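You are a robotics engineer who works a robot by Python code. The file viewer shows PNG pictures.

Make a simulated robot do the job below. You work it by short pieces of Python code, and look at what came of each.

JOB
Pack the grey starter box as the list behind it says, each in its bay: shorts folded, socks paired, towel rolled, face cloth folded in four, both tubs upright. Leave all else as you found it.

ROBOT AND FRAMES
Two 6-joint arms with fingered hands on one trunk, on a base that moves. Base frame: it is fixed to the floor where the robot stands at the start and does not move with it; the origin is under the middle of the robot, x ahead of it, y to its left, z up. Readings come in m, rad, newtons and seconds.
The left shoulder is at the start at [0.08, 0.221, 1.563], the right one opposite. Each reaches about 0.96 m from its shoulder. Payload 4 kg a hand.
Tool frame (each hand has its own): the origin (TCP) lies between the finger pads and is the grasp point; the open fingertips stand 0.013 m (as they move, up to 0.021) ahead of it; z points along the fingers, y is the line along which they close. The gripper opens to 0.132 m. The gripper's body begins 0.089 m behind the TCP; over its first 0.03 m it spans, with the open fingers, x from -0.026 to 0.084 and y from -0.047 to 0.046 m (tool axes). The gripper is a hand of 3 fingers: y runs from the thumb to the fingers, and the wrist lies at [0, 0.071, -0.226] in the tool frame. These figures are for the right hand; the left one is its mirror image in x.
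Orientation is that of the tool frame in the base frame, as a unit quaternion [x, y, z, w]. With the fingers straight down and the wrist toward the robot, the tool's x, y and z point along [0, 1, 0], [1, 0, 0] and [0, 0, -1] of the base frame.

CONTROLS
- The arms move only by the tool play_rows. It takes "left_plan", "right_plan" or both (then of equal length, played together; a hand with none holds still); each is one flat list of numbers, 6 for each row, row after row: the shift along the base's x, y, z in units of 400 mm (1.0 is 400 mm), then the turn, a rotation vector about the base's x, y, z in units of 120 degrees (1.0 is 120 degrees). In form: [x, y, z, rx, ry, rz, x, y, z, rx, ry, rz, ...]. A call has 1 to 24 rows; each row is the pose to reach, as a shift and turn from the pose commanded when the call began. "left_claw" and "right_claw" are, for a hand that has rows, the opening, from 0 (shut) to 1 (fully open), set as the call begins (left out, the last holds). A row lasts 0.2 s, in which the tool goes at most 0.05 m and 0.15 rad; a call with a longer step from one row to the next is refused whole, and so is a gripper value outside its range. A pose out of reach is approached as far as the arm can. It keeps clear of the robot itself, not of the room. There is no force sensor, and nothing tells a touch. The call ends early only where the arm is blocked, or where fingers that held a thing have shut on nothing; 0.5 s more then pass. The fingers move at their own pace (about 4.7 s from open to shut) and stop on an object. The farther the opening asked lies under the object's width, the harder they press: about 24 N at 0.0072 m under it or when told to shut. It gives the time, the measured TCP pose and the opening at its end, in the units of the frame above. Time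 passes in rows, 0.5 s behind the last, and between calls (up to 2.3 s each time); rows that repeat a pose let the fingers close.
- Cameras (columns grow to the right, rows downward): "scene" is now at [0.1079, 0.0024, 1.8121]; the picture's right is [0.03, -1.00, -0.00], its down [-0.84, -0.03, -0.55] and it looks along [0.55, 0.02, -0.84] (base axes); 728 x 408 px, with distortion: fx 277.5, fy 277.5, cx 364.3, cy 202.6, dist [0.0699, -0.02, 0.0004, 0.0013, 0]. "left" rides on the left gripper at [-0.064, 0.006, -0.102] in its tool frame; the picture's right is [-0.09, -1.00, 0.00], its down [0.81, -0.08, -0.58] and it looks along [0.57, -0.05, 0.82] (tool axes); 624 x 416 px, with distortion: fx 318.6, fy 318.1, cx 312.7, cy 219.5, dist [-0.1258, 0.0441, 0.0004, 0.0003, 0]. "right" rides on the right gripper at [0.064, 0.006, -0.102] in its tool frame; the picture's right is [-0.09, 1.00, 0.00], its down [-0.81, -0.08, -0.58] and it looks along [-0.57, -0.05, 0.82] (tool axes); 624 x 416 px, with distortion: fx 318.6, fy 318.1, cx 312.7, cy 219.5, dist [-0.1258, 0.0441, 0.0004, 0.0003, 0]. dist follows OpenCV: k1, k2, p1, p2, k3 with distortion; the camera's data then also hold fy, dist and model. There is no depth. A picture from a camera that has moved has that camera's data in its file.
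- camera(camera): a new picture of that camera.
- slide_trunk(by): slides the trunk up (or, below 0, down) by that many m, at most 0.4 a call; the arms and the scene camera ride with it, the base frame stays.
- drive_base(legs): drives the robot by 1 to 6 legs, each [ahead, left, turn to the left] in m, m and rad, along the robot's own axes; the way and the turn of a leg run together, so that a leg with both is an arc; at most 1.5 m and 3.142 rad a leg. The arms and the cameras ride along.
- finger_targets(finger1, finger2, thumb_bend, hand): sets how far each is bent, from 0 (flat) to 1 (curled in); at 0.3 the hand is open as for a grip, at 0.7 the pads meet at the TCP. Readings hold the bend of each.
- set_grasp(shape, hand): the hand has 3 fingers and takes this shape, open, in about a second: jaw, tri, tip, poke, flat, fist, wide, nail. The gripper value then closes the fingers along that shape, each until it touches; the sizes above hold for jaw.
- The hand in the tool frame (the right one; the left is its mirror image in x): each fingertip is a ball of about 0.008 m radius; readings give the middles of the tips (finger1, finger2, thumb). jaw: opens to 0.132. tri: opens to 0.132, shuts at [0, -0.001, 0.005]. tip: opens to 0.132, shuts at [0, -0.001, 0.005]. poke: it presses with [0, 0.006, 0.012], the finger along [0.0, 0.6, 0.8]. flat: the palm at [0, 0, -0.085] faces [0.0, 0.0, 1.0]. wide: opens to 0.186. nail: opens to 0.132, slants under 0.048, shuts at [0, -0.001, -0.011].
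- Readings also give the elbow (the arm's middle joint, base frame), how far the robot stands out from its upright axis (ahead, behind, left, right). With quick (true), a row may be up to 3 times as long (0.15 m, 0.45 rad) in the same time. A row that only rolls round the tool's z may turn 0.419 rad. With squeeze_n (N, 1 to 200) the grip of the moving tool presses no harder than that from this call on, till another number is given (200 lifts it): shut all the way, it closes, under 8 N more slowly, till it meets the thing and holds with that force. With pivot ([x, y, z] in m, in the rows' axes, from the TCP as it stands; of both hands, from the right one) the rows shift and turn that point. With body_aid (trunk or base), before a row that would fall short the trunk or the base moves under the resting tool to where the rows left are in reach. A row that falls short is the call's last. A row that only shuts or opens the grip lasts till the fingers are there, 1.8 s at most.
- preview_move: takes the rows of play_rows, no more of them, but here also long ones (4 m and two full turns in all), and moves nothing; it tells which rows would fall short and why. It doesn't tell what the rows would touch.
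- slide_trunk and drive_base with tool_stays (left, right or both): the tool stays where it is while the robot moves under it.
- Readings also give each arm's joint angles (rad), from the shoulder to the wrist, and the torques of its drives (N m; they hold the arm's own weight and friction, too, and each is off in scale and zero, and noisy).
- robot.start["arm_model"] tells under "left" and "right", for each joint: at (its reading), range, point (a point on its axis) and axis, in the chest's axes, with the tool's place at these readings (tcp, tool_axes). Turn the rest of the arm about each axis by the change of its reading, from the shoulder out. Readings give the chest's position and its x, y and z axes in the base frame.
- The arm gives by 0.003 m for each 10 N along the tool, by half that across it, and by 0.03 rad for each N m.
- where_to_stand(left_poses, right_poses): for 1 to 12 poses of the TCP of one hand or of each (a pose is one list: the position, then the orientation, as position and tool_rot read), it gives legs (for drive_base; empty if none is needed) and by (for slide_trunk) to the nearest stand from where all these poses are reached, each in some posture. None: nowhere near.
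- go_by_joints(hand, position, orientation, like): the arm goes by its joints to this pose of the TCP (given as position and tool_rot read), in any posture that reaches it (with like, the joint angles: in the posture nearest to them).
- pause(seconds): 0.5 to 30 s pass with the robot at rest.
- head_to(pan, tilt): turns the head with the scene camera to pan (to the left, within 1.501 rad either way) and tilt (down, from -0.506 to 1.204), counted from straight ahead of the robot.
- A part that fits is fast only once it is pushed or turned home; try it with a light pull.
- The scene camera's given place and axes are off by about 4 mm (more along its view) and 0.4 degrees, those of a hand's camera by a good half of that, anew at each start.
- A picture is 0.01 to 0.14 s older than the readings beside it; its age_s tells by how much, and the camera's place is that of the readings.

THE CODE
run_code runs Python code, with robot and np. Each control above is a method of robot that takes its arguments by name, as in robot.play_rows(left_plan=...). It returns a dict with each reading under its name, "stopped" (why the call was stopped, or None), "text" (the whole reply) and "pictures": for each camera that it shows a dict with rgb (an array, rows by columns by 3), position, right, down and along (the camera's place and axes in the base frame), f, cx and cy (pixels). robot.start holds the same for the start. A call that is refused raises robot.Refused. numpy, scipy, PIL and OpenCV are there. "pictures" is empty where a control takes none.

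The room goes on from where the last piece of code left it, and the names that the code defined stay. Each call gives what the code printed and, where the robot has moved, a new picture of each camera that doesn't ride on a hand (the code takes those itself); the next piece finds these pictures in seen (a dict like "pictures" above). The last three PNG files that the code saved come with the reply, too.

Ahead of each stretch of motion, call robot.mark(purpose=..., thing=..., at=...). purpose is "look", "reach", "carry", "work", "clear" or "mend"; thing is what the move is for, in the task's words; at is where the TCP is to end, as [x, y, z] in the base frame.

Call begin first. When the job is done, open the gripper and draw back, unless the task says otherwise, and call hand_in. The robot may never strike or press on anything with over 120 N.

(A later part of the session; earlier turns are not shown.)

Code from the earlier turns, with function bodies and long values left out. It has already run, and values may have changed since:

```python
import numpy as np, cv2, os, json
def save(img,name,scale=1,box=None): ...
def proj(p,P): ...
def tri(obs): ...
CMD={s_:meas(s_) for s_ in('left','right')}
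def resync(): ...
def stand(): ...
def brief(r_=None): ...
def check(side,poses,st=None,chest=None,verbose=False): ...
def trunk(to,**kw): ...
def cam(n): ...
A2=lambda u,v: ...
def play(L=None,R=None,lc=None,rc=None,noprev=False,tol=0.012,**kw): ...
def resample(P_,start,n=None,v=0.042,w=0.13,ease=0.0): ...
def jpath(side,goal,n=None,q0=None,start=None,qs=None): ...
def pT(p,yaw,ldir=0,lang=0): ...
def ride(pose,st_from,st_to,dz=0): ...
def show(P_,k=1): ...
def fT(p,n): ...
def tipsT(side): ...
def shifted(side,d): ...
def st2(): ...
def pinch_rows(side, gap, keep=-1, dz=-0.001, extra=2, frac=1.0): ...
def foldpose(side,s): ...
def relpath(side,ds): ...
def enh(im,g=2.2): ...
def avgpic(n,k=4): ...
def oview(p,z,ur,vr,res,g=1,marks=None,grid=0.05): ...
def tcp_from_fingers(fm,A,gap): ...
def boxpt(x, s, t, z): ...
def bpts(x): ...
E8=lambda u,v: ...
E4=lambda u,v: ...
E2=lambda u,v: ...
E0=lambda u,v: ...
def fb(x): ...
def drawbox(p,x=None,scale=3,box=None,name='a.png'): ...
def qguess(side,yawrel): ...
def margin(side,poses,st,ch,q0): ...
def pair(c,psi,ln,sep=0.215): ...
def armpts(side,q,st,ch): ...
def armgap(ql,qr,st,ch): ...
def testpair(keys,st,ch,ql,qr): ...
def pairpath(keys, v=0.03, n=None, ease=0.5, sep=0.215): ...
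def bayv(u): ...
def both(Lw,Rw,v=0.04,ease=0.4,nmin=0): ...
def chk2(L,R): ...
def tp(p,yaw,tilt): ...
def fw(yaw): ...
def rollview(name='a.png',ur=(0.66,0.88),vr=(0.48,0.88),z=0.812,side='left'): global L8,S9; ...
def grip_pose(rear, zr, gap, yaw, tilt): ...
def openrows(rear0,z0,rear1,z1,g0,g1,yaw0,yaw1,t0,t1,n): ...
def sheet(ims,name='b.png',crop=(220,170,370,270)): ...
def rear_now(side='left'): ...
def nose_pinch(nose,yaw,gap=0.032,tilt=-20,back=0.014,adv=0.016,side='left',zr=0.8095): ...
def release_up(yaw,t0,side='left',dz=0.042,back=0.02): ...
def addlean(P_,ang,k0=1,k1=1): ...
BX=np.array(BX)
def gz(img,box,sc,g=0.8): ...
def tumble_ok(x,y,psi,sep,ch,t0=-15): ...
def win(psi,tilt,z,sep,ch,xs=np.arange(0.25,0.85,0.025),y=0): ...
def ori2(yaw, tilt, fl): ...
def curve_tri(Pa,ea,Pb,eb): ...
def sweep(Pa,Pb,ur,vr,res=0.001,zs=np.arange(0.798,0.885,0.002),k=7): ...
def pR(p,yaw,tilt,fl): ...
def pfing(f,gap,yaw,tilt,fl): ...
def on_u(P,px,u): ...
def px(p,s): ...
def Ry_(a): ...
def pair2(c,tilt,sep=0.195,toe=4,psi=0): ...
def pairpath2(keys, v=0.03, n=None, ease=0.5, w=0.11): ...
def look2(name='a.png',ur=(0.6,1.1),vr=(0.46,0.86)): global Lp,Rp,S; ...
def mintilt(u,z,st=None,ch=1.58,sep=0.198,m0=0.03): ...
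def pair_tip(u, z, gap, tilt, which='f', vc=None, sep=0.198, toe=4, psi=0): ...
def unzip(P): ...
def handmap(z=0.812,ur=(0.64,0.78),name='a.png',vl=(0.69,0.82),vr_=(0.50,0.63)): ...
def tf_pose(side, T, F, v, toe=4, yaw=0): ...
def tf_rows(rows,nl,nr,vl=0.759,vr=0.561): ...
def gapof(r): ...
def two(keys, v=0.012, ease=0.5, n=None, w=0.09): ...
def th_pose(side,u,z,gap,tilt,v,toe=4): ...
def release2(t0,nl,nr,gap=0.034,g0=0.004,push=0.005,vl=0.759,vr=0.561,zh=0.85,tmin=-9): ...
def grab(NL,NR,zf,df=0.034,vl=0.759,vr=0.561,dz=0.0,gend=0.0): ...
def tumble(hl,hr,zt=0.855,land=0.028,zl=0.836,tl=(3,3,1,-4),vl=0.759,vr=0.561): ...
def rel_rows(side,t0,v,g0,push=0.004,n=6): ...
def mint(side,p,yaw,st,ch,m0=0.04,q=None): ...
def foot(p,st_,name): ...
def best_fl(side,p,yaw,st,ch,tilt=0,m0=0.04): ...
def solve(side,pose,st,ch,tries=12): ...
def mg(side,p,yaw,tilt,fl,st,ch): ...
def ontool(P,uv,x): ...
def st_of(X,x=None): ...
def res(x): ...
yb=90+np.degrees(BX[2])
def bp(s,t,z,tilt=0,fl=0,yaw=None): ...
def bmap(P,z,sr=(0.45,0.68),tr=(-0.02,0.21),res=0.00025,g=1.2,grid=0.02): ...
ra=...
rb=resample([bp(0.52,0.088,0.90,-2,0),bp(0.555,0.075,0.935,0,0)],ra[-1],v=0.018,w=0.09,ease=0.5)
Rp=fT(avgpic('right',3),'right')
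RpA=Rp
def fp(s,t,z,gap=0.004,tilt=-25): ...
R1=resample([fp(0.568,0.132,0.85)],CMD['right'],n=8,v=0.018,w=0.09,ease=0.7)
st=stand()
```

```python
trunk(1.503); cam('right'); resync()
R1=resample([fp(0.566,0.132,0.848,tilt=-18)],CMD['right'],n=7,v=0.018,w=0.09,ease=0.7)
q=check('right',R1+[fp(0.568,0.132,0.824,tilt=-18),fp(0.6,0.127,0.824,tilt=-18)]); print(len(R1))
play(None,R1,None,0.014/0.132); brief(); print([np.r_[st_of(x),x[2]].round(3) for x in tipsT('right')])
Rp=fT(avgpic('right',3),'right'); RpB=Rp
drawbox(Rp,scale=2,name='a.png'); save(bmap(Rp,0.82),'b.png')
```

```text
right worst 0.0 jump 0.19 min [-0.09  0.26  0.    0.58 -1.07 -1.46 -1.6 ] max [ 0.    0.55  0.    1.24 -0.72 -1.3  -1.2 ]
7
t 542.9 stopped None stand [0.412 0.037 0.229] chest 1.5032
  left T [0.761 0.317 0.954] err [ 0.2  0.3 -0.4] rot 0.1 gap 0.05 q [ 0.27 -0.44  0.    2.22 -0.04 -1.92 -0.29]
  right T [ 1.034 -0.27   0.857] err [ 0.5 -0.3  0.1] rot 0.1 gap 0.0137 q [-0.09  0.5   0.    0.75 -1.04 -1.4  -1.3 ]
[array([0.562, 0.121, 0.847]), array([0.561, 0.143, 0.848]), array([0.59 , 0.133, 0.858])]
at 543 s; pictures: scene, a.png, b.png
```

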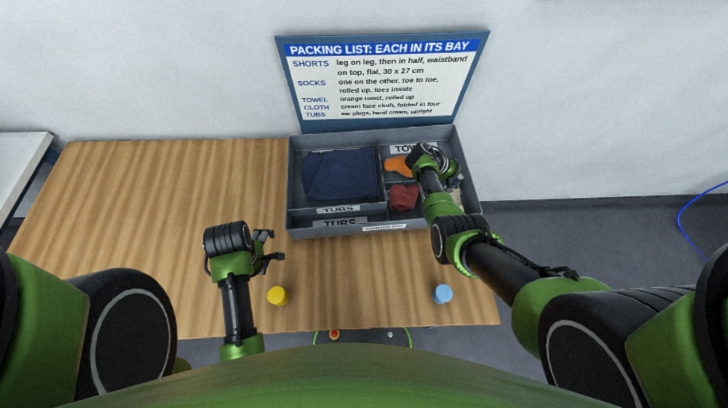

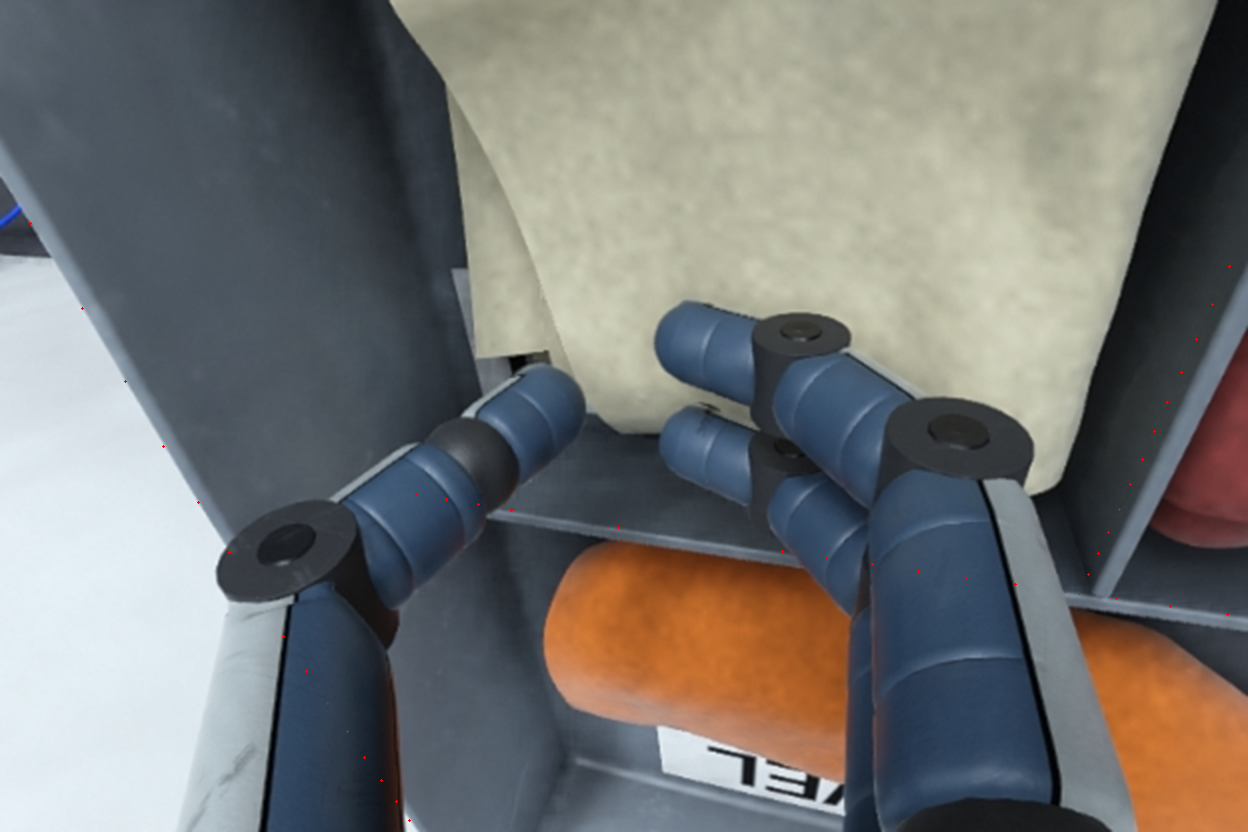

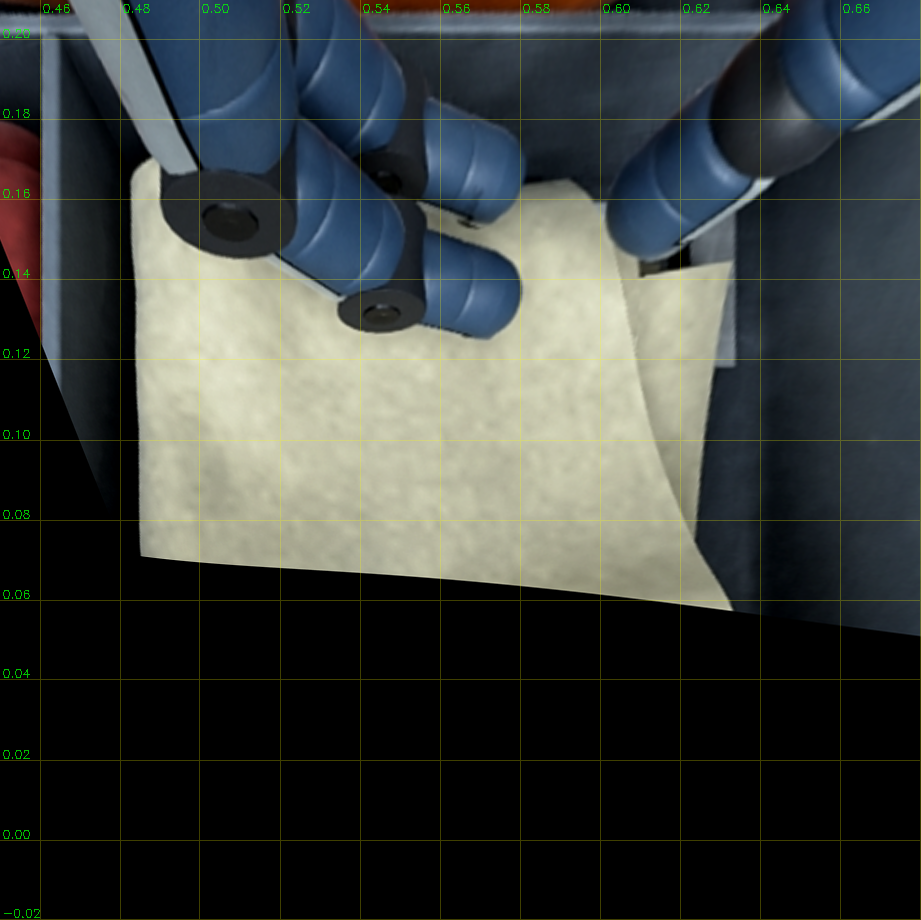

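```python
def patch(P,s,t,z,h=0.012,res=0.0006):
    a=np.arange(-h,h,res); Sg,Tg=np.meshgrid(s+a,t+a)
    X=np.stack([BX[0]+Tg*np.cos(BX[2])+Sg*np.sin(BX[2]),BX[1]+Tg*np.sin(BX[2])-Sg*np.cos(BX[2]),np.full_like(Sg,z)],-1).reshape(-1,3)
    uv=proj(P,X).astype(np.float32).reshape(Sg.shape+(2,)); g=P['rgb'].astype(np.float32).mean(2)
    im=cv2.remap(g,uv[...,0],uv[...,1],cv2.INTER_CUBIC); im=cv2.GaussianBlur(im,(0,0),1.2)-cv2.GaussianBlur(im,(0,0),5); return (im-im.mean())/im.std()
for s,t in((0.57,0.11),(0.55,0.11),(0.59,0.115),(0.59,0.09),(0.56,0.085),(0.53,0.085),(0.505,0.085)):
    zs=np.arange(0.805,0.85,0.001); c=[(patch(RpA,s,t,z)*patch(RpB,s,t,z)).mean() for z in zs]; k=int(np.argmax(c)); print(s,t,round(zs[k],3),round(c[k],2))
print(tri([(RpA,np.array([563/2-.5,448/2-.5])),(RpB,np.array([620/2-.5,433/2-.5]))]))
print(tri([(RpA,np.array([430/2-.5,360/2-.5])),(RpB,np.array([452/2-.5,269/2-.5]))]),'label corner')
```

```text
0.57 0.11 0.82 0.77
0.55 0.11 0.82 0.83
0.59 0.115 0.824 0.85
0.59 0.09 0.824 0.73
0.56 0.085 0.823 0.85
0.53 0.085 0.826 0.76
0.505 0.085 0.847 0.77
(array([ 1.068, -0.285,  0.819]), [array([0.1, 0.6]), array([ 0., -1.])])
(array([ 1.032, -0.341,  0.805]), [array([-0. ,  0.2]), array([ 0.1, -0.2])]) label corner
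at 543 s; pictures: none, as the robot has not moved
```

```python
def fp2(s,t,z,tilt=-18): return pfing(boxpt(BX,s,t,z),0.0137,yb,tilt,0)
R1=resample([fp2(0.562,0.130,0.8275)],CMD['right'],n=4,v=0.012,ease=0.7)+[fp2(0.566,0.129,0.8275),fp2(0.570,0.128,0.8275),fp2(0.574,0.127,0.8275)]
q=check('right',R1)
play(None,R1); brief(); print([np.r_[st_of(x),x[2]].round(4) for x in tipsT('right')])
Rp=fT(avgpic('right',3),'right')
drawbox(Rp,scale=2,name='a.png'); save(bmap(Rp,0.82),'b.png')
```

```text
right worst 0.0 jump 0.04 min [-0.09  0.49  0.    0.65 -1.05 -1.4  -1.3 ] max [-0.07  0.53  0.    0.75 -1.04 -1.35 -1.23]
t 544.6 stopped None stand [0.412 0.037 0.229] chest 1.5032
  left T [0.761 0.318 0.953] err [ 0.   0.4 -1. ] rot 0.1 gap 0.05 q [ 0.27 -0.44  0.    2.22 -0.04 -1.92 -0.29]
  right T [ 1.03  -0.283  0.837] err [ 0.8  0.3 -0.4] rot 0.1 gap 0.0145 q [-0.07  0.53  0.    0.64 -1.06 -1.34 -1.24]
[array([0.573, 0.116, 0.828]), array([0.573, 0.139, 0.828]), array([0.602, 0.128, 0.839])]
at 545 s; pictures: scene, a.png, b.png
```

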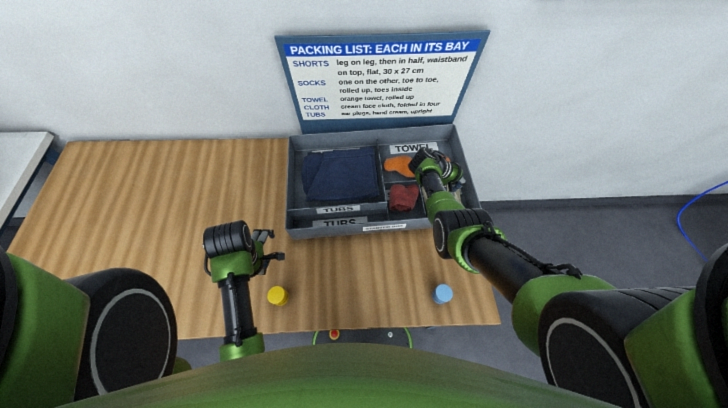

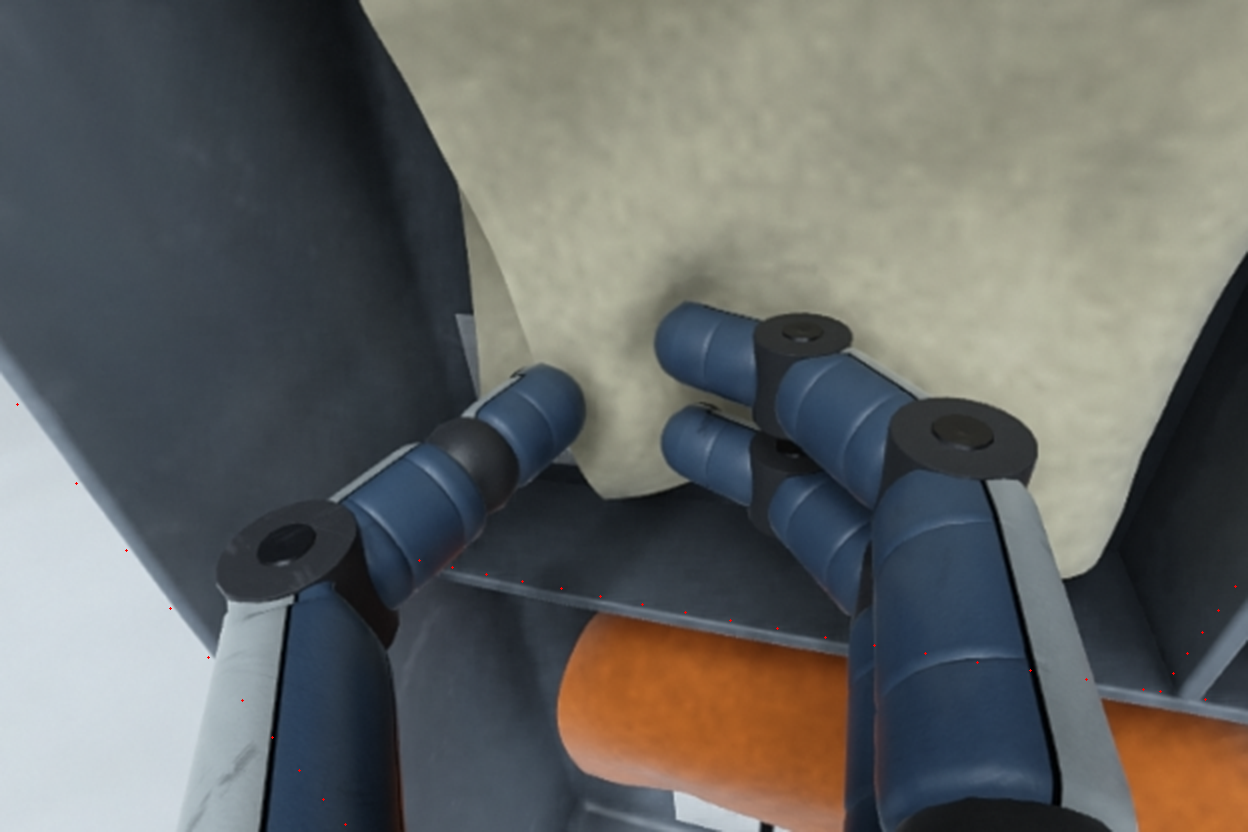

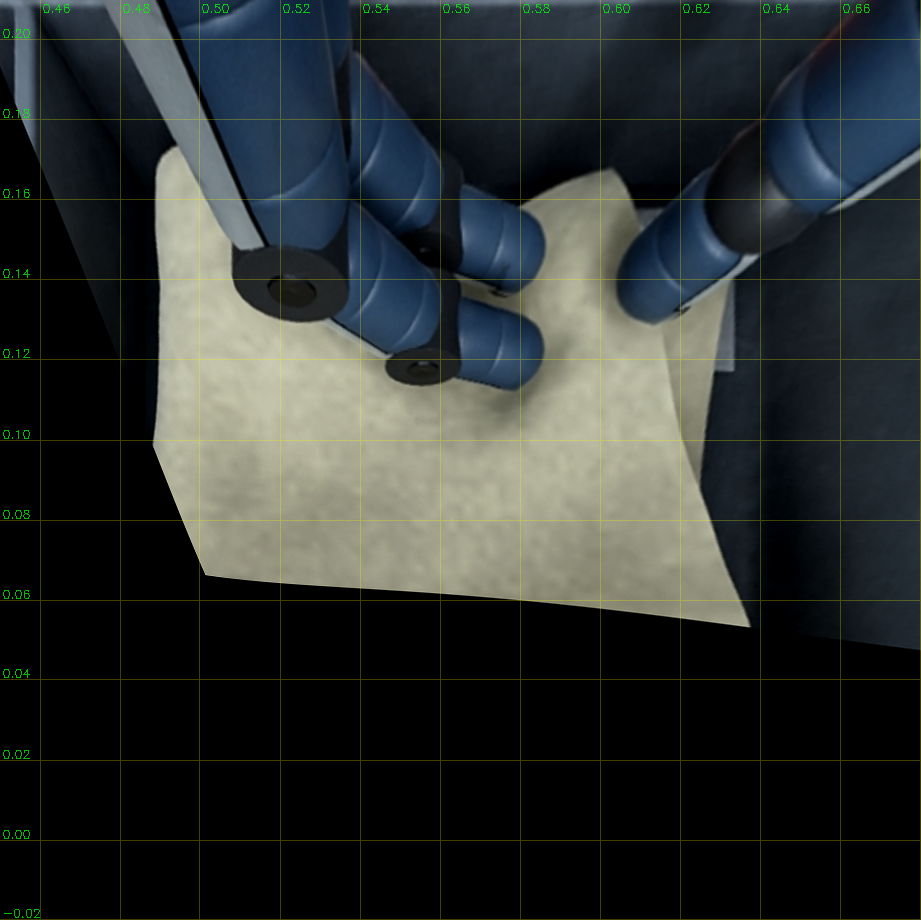

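```python
R1=[fp2(0.574+0.0205*k,0.127-0.010*k,0.8272,-18-6*k) for k in (0.2,0.4,0.6,0.8,0.93,1)]
q=check('right',R1)
play(None,R1); brief(); print([np.r_[st_of(x),x[2]].round(4) for x in tipsT('right')])
Rp=fT(avgpic('right',3),'right')
drawbox(Rp,scale=2,name='a.png'); save(bmap(Rp,0.82),'b.png')
```

```text
right worst 0.0 jump 0.02 min [-0.07  0.5   0.    0.64 -1.16 -1.36 -1.24] max [-0.07  0.51  0.    0.67 -1.08 -1.35 -1.2 ]
t 546.3 stopped None stand [0.412 0.037 0.229] chest 1.5032
  left T [0.761 0.318 0.953] err [ 0.2  0.5 -1. ] rot 0.1 gap 0.05 q [ 0.27 -0.44  0.    2.22 -0.04 -1.92 -0.29]
  right T [ 1.022 -0.303  0.838] err [ 0.2  0.5 -0.1] rot 0.4 gap 0.0143 q [-0.06  0.52  0.    0.61 -1.16 -1.36 -1.19]
[array([0.595, 0.105, 0.829]), array([0.593, 0.128, 0.828]), array([0.621, 0.117, 0.842])]
at 546 s; pictures: scene, a.png, b.png
```

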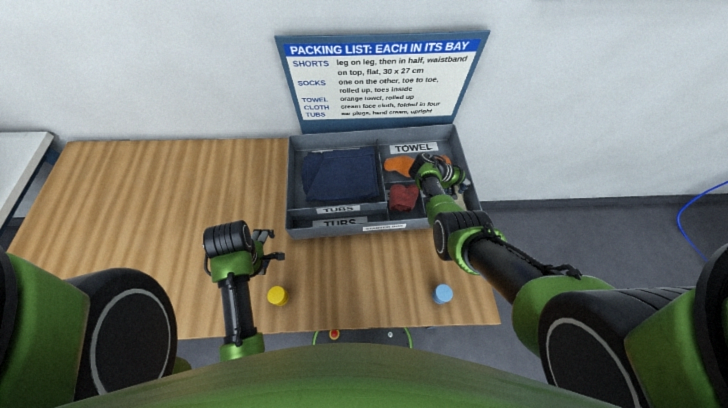

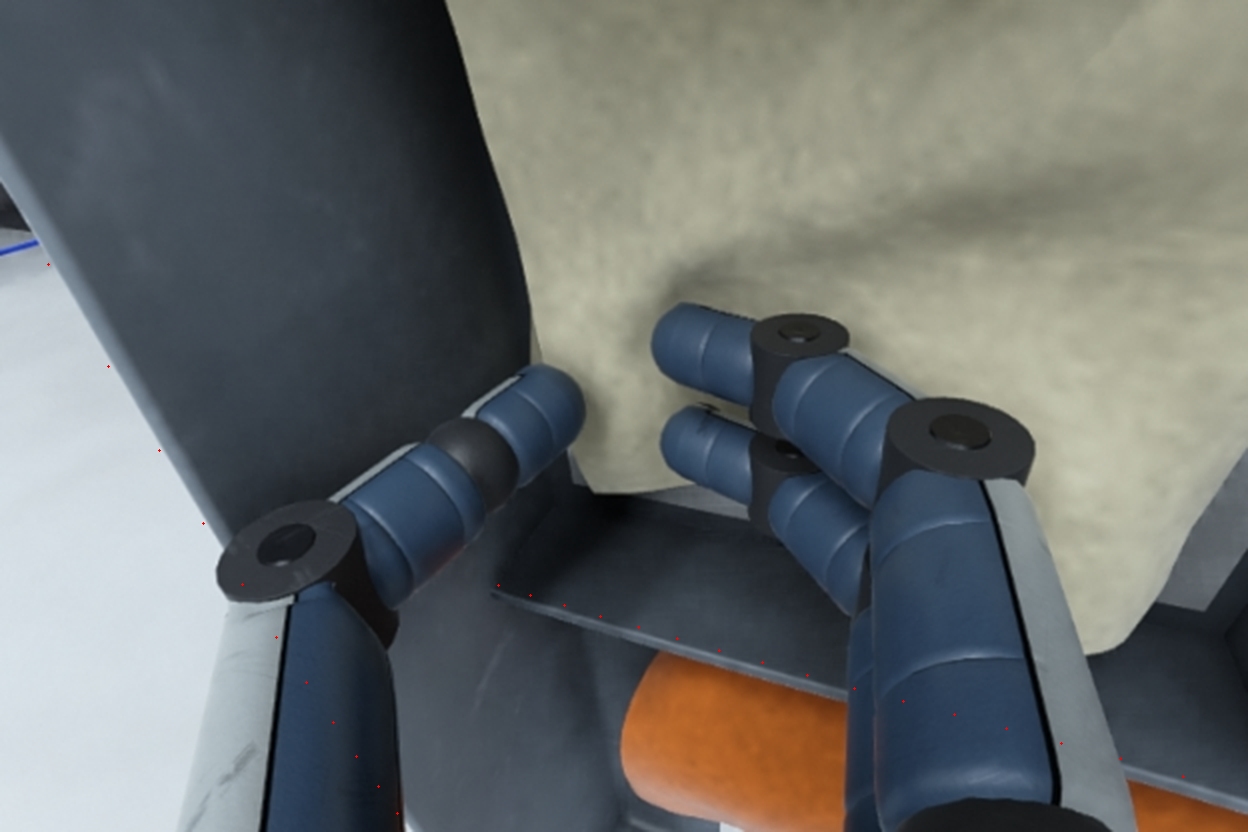

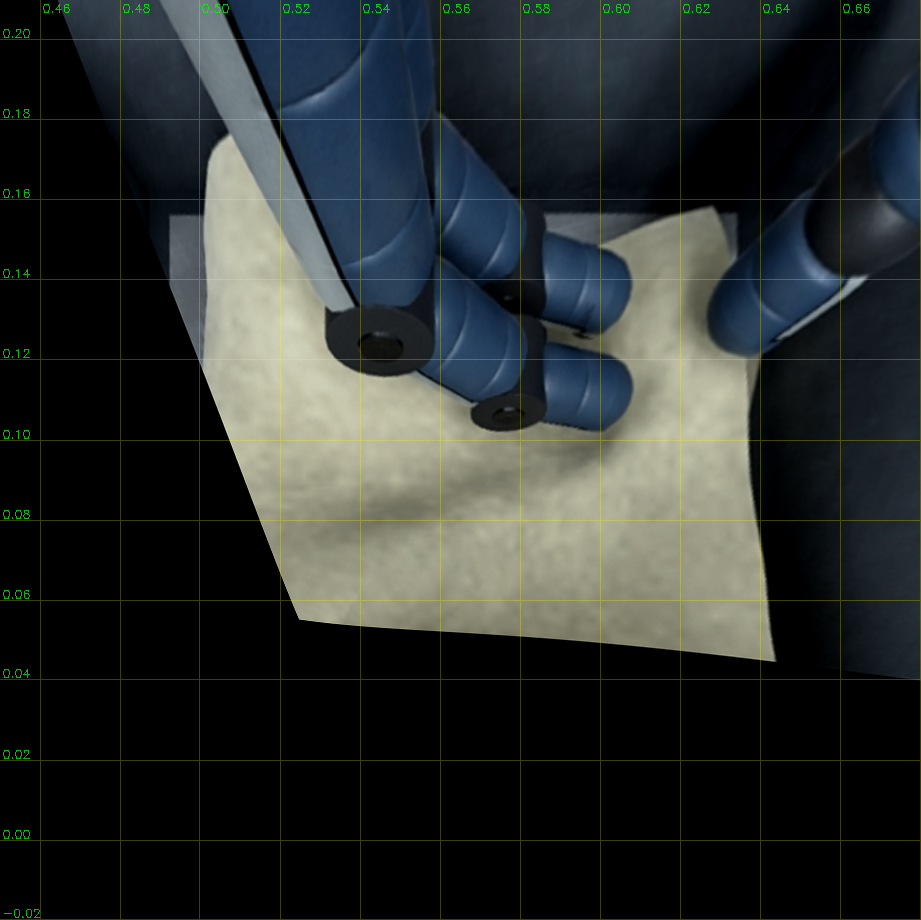

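```python
R1=resample([fp2(0.592,0.116,0.848,-22),bp(0.575,0.085,0.895,-10,0),bp(0.56,0.06,0.905,-3,0)],CMD['right'],v=0.018,w=0.09,ease=0.7)
q=check('right',R1); print(len(R1))
robot.mark(purpose="clear",thing="folded face cloth",at=[float(x) for x in R1[-1][0]+np.array([0,0,0.075])])
play(None,R1,None,0.075/0.132)
Rp=fT(avgpic('right',3),'right'); RpB=Rp
trunk(1.58); cam('right'); resync(); brief()
Rp=fT(avgpic('right',3),'right'); RpA=Rp; S=fT(avgpic('scene',8),'scene')
drawbox(RpB,scale=2,name='a.png'); save(bmap(RpA,0.82),'b.png'); save(gz(RpA['rgb'],(0,0,624,416),2),'c.png')
```

```text
right worst 0.0 jump 0.14 min [-0.06  0.2   0.    0.7  -1.15 -1.55 -1.69] max [ 0.    0.48  0.    1.44 -0.75 -1.37 -1.24]
9
t 550.1 stopped None stand [0.412 0.037 0.229] chest 1.5797
  left T [0.761 0.317 1.029] err [0. 0. 0.] rot 0.0 gap 0.05 q [ 0.27 -0.44  0.    2.22 -0.04 -1.92 -0.29]
  right T [ 0.96  -0.264  0.981] err [0. 0. 0.] rot 0.0 gap 0.0748 q [ 0.    0.21  0.    1.43 -0.75 -1.55 -1.69]
at 550 s; pictures: scene, a.png, b.png, c.png
```

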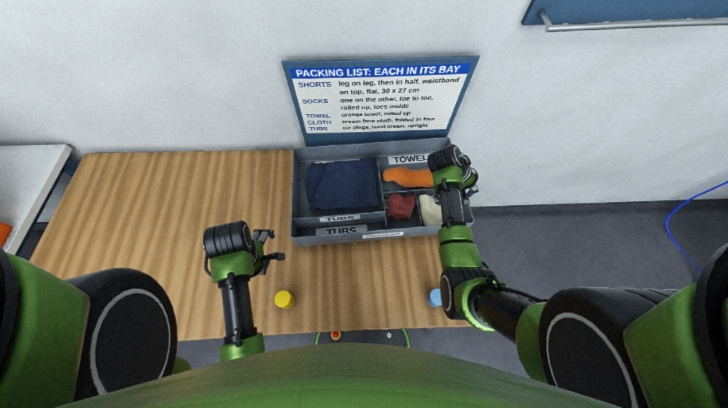

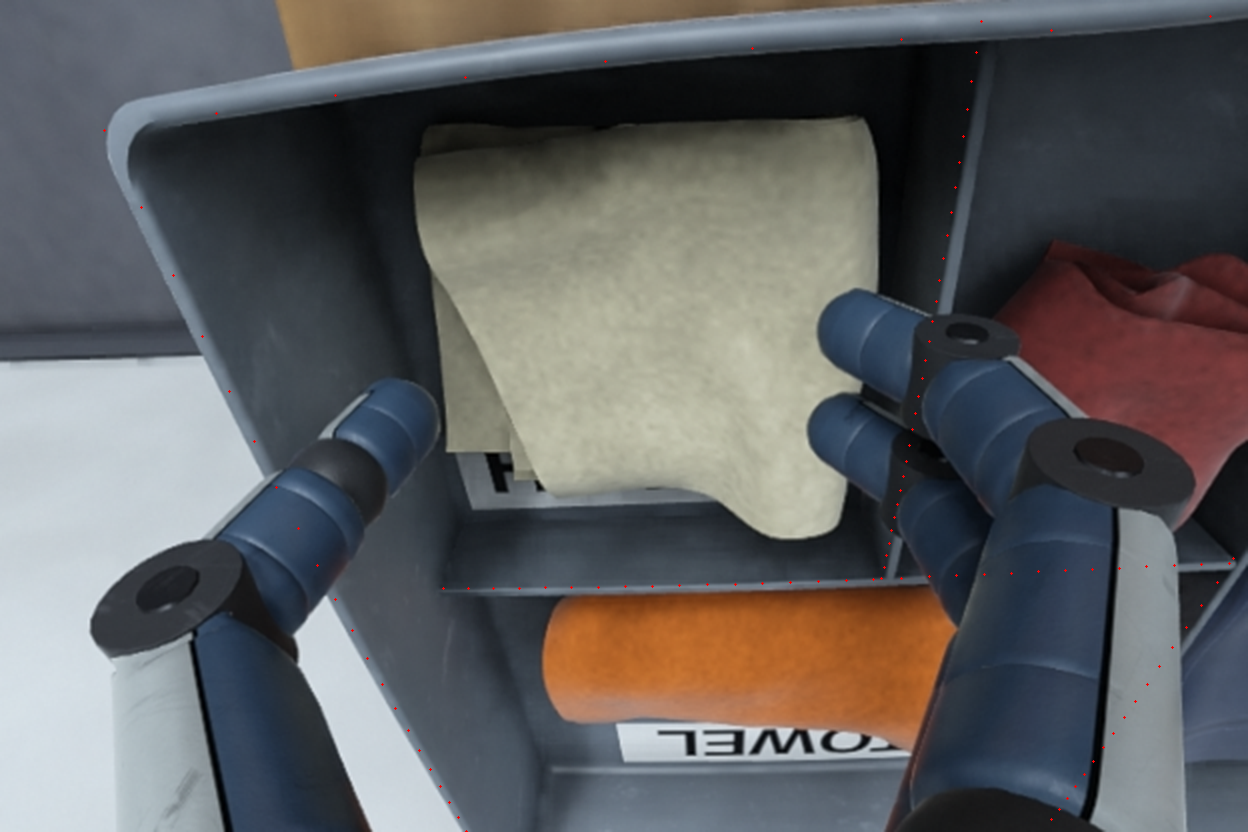

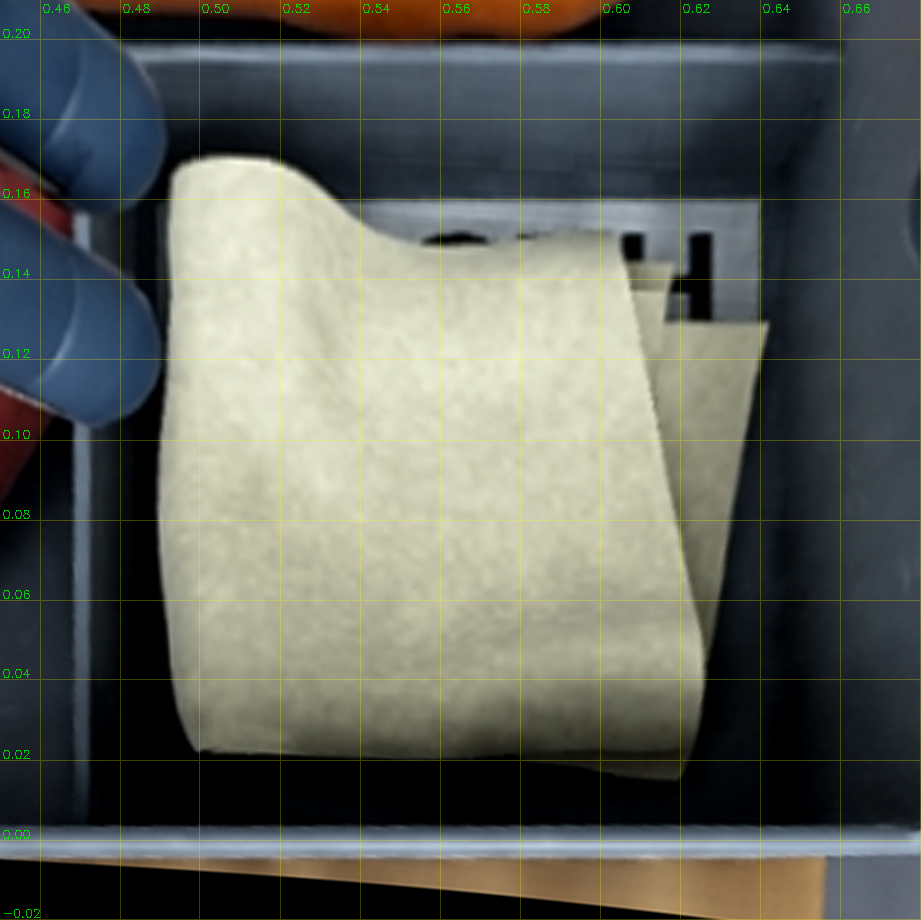

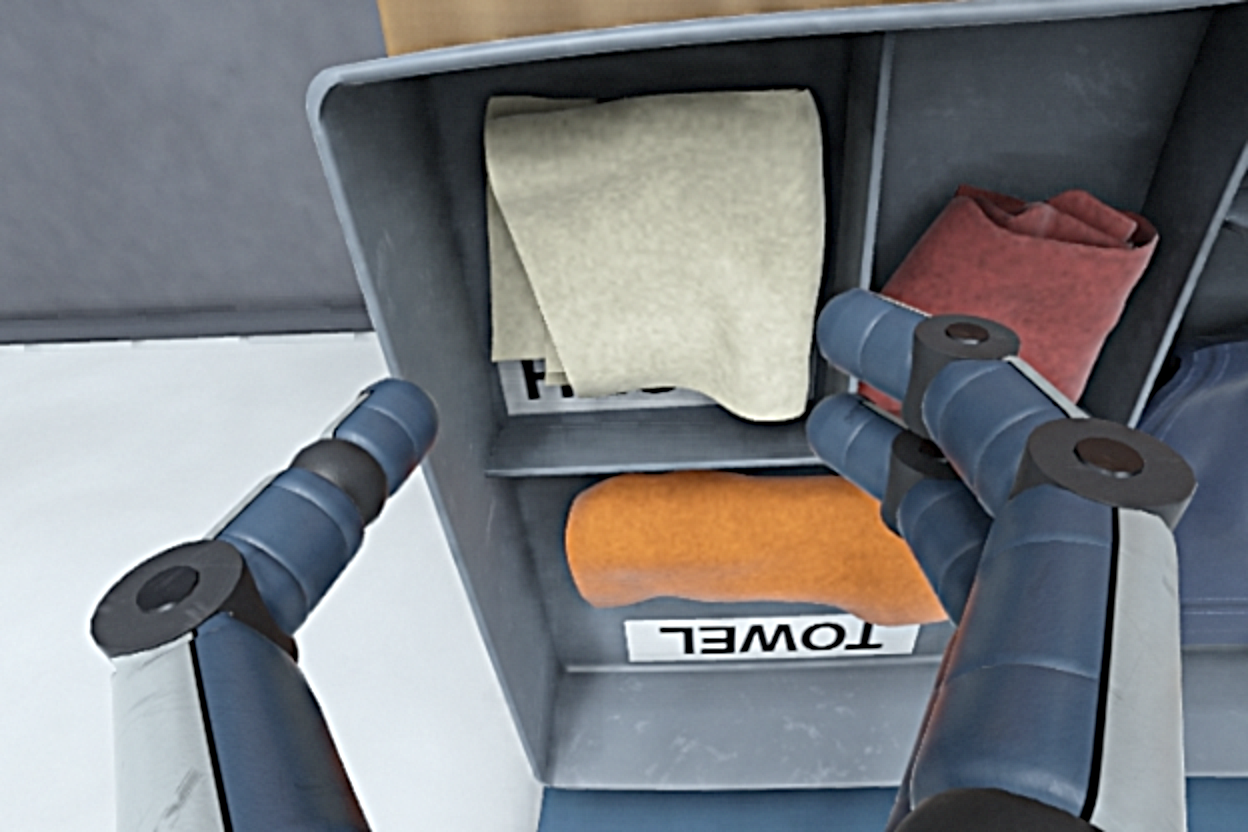

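```python
for t in (0.135,0.115,0.09,0.065,0.04):
    row=[]
    for s in (0.505,0.52,0.535,0.55,0.57,0.59,0.61):
        zs=np.arange(0.805,0.865,0.001); c=[(patch(RpA,s,t,z,h=0.01)*patch(RpB,s,t,z,h=0.01)).mean() for z in zs]; k=int(np.argmax(c)); row.append('%.3f(%.1f)'%(zs[k],c[k]))
    print(t,' '.join(row))
for nm,a,b in(('nose far',(775,422),(795,540)),('top corner',(572,396),(552,494)),('inner low',(492,361),(447,452)),('bottom',(548,385),(516,480)),('near left',(808,90),(862,118)),('near right low',(489,98),(428,126))):
    X,e=tri([(RpA,np.array(a)/2-.5),(RpB,np.array(b)/2-.5)]); print(nm,st_of(X),round(X[2],3),e)
save(gz(enh(RpB['rgb'],1.2),(195,130,320,270),7),'a.png')
```

```text
0.135 0.843(0.8) 0.842(0.8) 0.827(0.7) 0.827(0.7) 0.822(0.8) 0.828(0.9) 0.817(0.8)
0.115 0.805(0.2) 0.830(0.7) 0.832(0.8) 0.826(0.8) 0.827(0.9) 0.828(0.8) 0.825(0.9)
0.09 0.841(0.2) 0.834(0.8) 0.830(0.9) 0.827(0.8) 0.825(0.9) 0.827(0.9) 0.826(1.0)
0.065 0.843(0.6) 0.831(0.7) 0.828(0.8) 0.826(0.9) 0.825(0.9) 0.828(0.8) 0.831(0.9)
0.04 0.831(1.0) 0.838(0.9) 0.837(0.9) 0.836(0.9) 0.836(0.9) 0.845(0.9) 0.843(1.0)
nose far [0.512 0.158] 0.842 [array([-1.4,  0.2]), array([ 1.8, -0.3])]
top corner [0.607 0.155] 0.813 [array([1.1, 0.2]), array([-1.4, -0.3])]
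inner low [0.645 0.133] 0.812 [array([0.2, 0.1]), array([-0.3, -0.1])]
bottom [0.619 0.148] 0.813 [array([-0.1, -0. ]), array([0.1, 0. ])]
near left [0.5   0.021] 0.828 [array([-0.,  0.]), array([ 0., -0.])]
near right low [0.625 0.017] 0.802 [array([0.1, 0.3]), array([-0.2, -0.4])]
at 550 s; pictures: a.png
```

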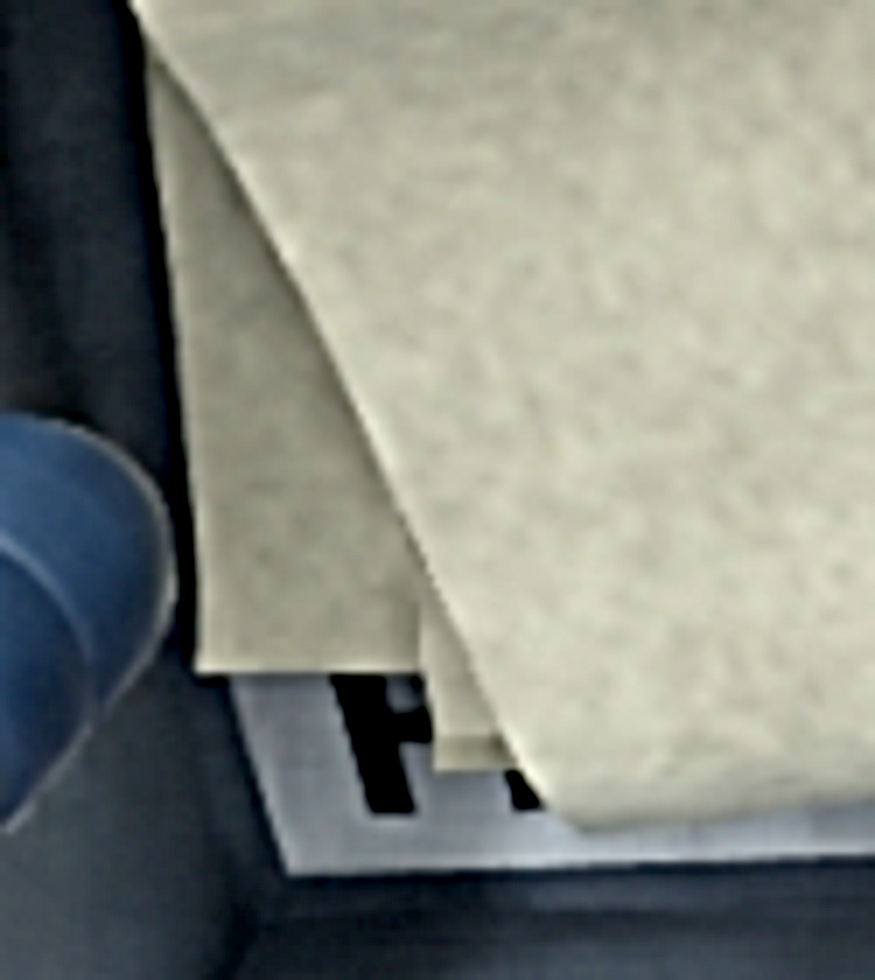

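```python
robot.mark(purpose="mend",thing="face cloth: square the upper half on the lower",at=[float(x) for x in fp2(0.59,0.12,0.831,-22)[0]])
trunk(1.503); cam('right'); resync()
R1=resample([fp2(0.552,0.110,0.872,-15),fp2(0.556,0.123,0.842,-20)],CMD['right'],n=10,v=0.018,w=0.09,ease=0.5)+[fp2(0.557,0.124,0.835,-20),fp2(0.558,0.124,0.8312,-20),fp2(0.562,0.1235,0.8312,-20),fp2(0.566,0.123,0.8312,-20),fp2(0.570,0.1225,0.8312,-20)]
q=check('right',R1)
play(None,R1,None,0.014/0.132); brief(); print([np.r_[st_of(x),x[2]].round(4) for x in tipsT('right')])
Rp=fT(avgpic('right',3),'right')
drawbox(Rp,scale=2,name='a.png'); save(bmap(Rp,0.82),'b.png')
```

```text
right worst 0.0 jump 0.09 min [-0.11  0.21  0.    0.7  -1.08 -1.55 -1.67] max [-0.01  0.5   0.    1.41 -0.77 -1.38 -1.23]
t 554.8 stopped None stand [0.412 0.037 0.229] chest 1.5033
  left T [0.761 0.317 0.953] err [-0.1  0.  -0.7] rot 0.1 gap 0.05 q [ 0.27 -0.44  0.    2.22 -0.04 -1.92 -0.29]
  right T [ 1.025 -0.279  0.842] err [ 0.6 -0.1  0.1] rot 0.2 gap 0.0143 q [-0.09  0.51  0.    0.68 -1.08 -1.38 -1.24]
[array([0.569, 0.11 , 0.832]), array([0.57 , 0.135, 0.833]), array([0.599, 0.123, 0.844])]
at 555 s; pictures: scene, a.png, b.png
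```

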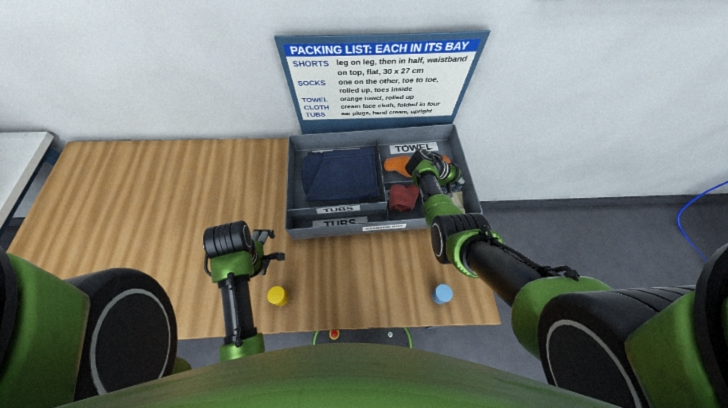

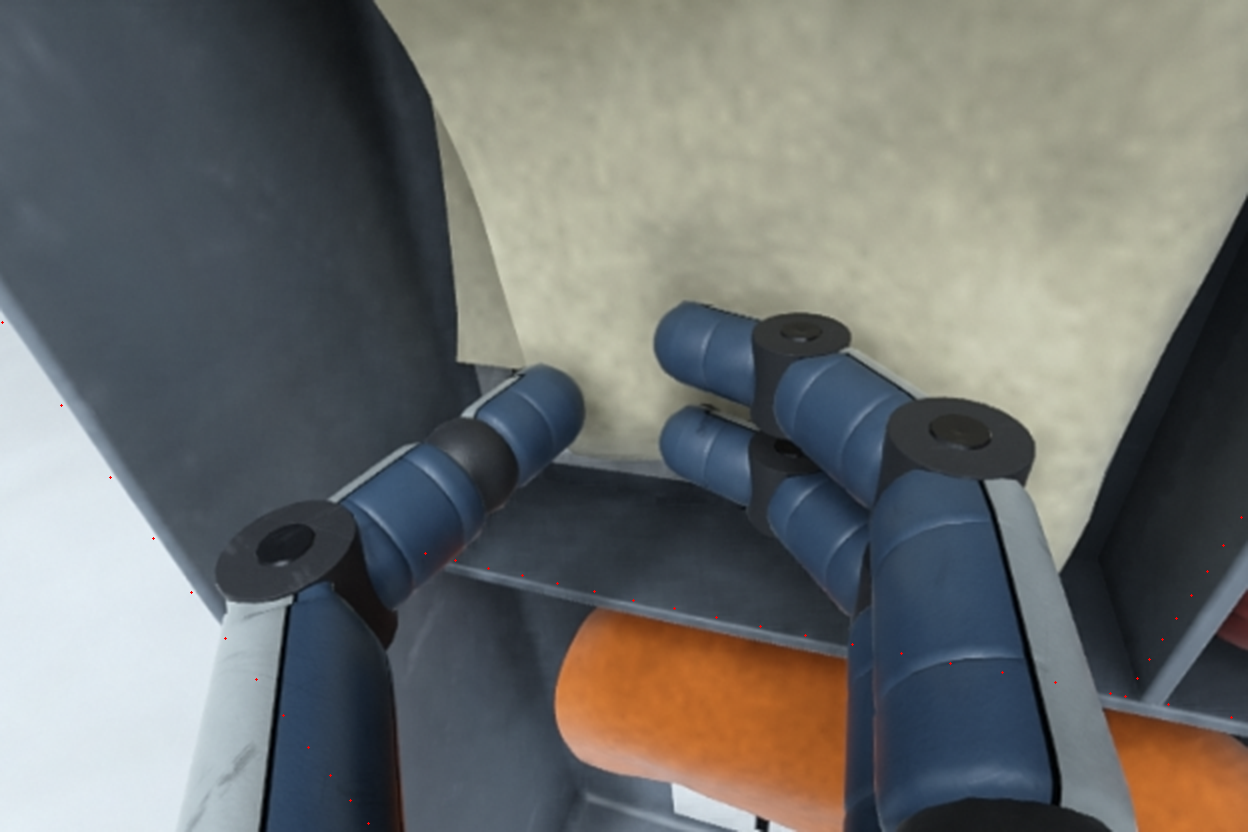

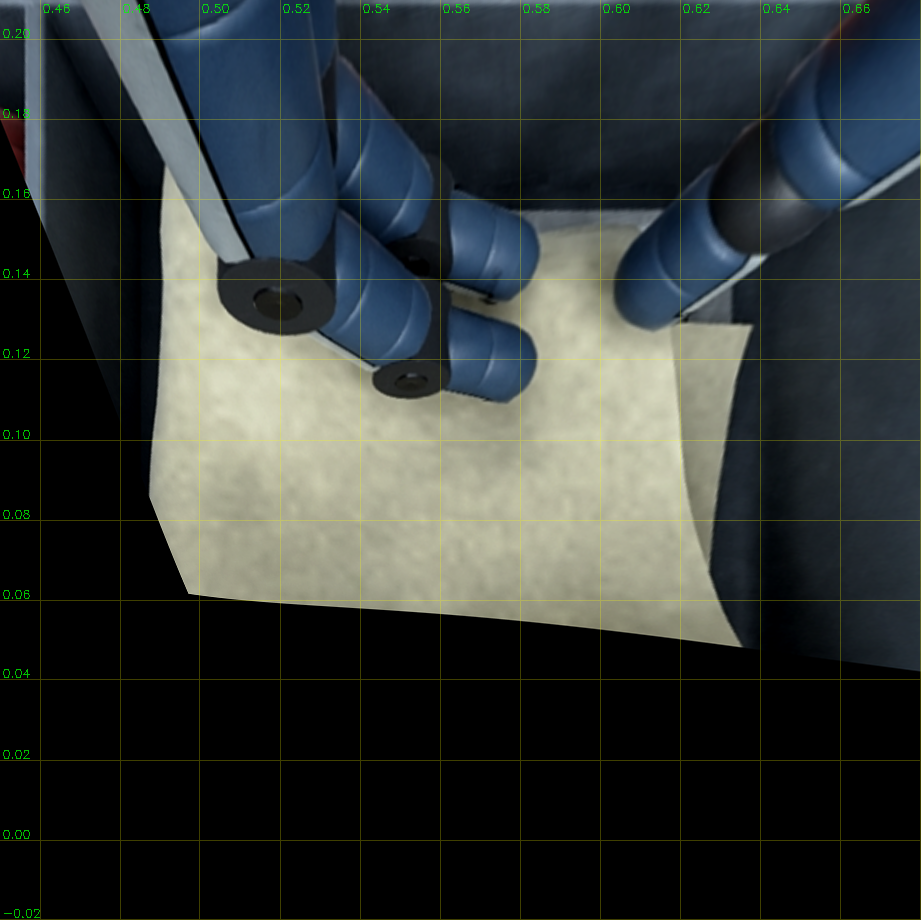

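```python
R1=[fp2(0.570+0.022*k,0.1225-0.004*k,0.8306,-20-4*k) for k in (0.17,0.35,0.53,0.7,0.87,1)]
q=check('right',R1)
play(None,R1); brief(); print([np.r_[st_of(x),x[2]].round(4) for x in tipsT('right')])
Rp=fT(avgpic('right',3),'right')
drawbox(Rp,scale=2,name='a.png'); save(bmap(Rp,0.82),'b.png')
```

```text
right worst 0.0 jump 0.01 min [-0.08  0.49  0.    0.66 -1.16 -1.38 -1.24] max [-0.07  0.5   0.    0.69 -1.09 -1.37 -1.21]
t 556.4 stopped None stand [0.412 0.037 0.229] chest 1.5033
  left T [0.761 0.317 0.953] err [-0.2  0.1 -0.7] rot 0.1 gap 0.05 q [ 0.27 -0.44  0.    2.22 -0.04 -1.92 -0.29]
  right T [ 1.023 -0.3    0.842] err [-0.1  0.2  0.1] rot 0.4 gap 0.0143 q [-0.07  0.51  0.    0.64 -1.16 -1.37 -1.19]
[array([0.591, 0.106, 0.831]), array([0.592, 0.13 , 0.832]), array([0.619, 0.119, 0.845])]
at 557 s; pictures: scene, a.png, b.png
```

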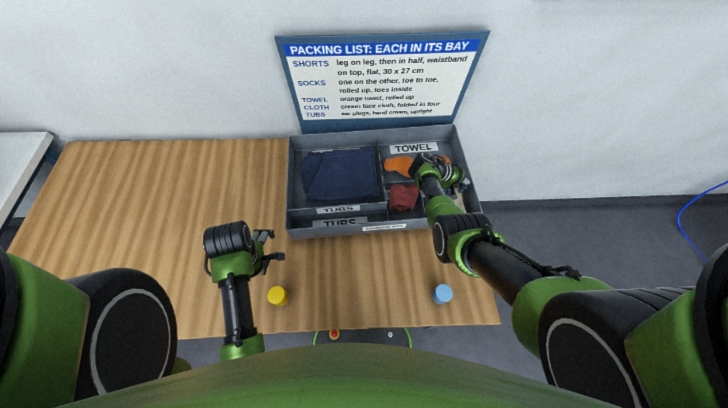

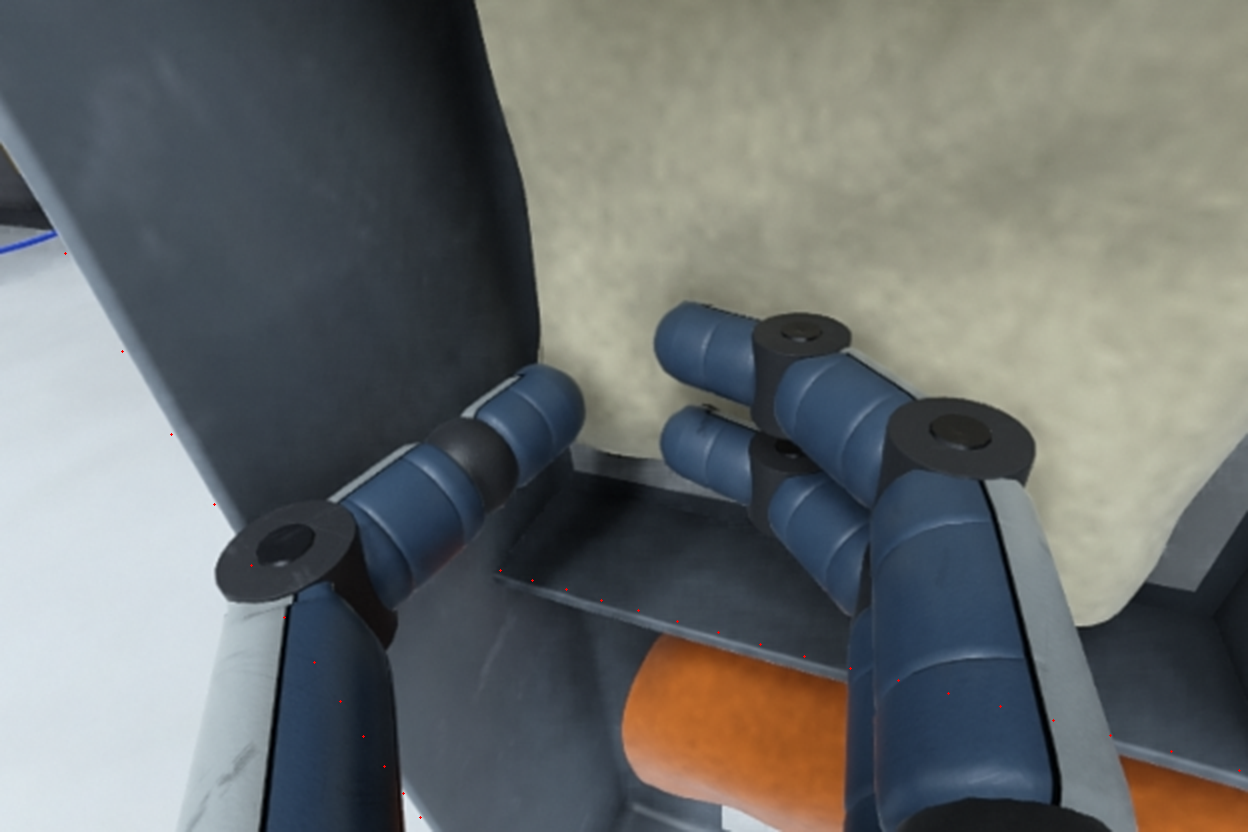

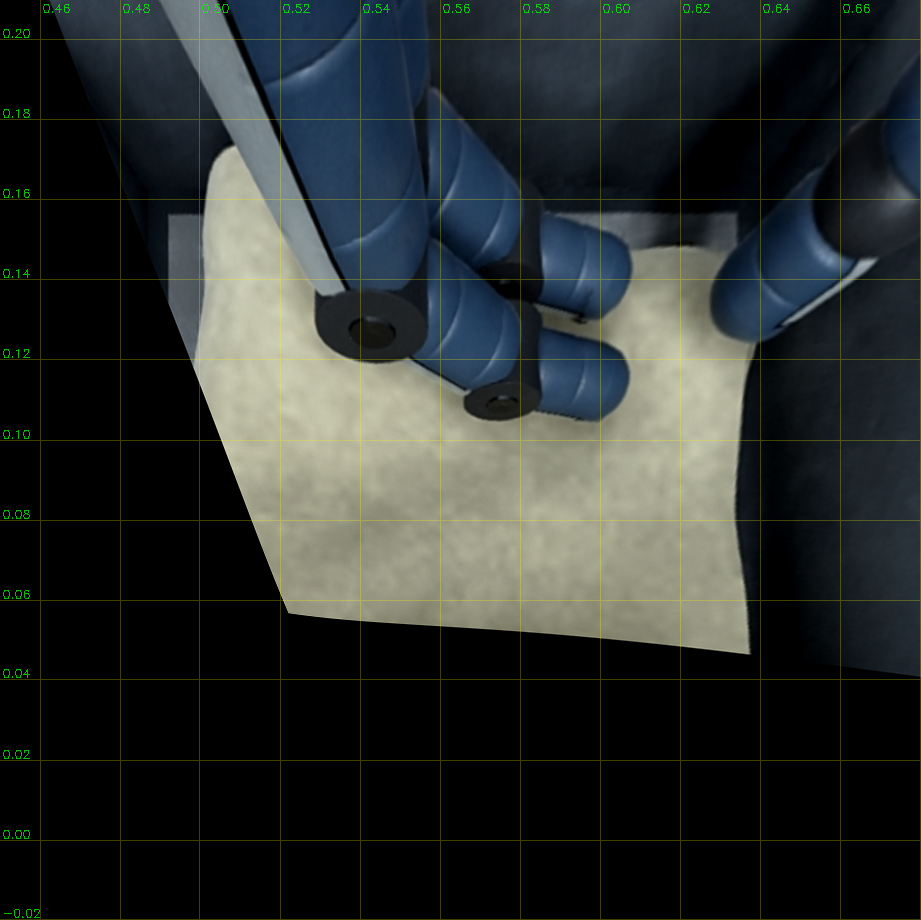

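```python
R1=[fp2(0.595,0.118,0.8304,-24.5),fp2(0.596,0.118,0.8304,-24.5),fp2(0.596,0.118,0.833,-24.5),fp2(0.596,0.118,0.838,-24.5),fp2(0.596,0.118,0.848,-24.5)]
R1+=resample([fp2(0.575,0.105,0.875,-18)],R1[-1],v=0.014,w=0.06,ease=0.3)
q=check('right',R1)
robot.mark(purpose="clear",thing="folded face cloth",at=[float(x) for x in R1[-1][0]])
play(None,R1); brief()
Rp=fT(avgpic('right',3),'right')
drawbox(Rp,scale=2,name='a.png'); save(bmap(Rp,0.82),'b.png')
```

```text
right worst 0.0 jump 0.11 min [-0.07  0.35  0.    0.65 -1.17 -1.47 -1.47] max [-0.06  0.5   0.    1.08 -1.02 -1.37 -1.2 ]
t 558.6 stopped None stand [0.412 0.037 0.229] chest 1.5033
  left T [0.761 0.317 0.953] err [-0.2  0.1 -0.7] rot 0.1 gap 0.05 q [ 0.27 -0.44  0.    2.22 -0.04 -1.92 -0.29]
  right T [ 1.007 -0.286  0.885] err [-0.5  0.   0.2] rot 0.3 gap 0.0143 q [-0.06  0.36  0.    1.07 -1.02 -1.47 -1.46]
at 559 s; pictures: scene, a.png, b.png
```

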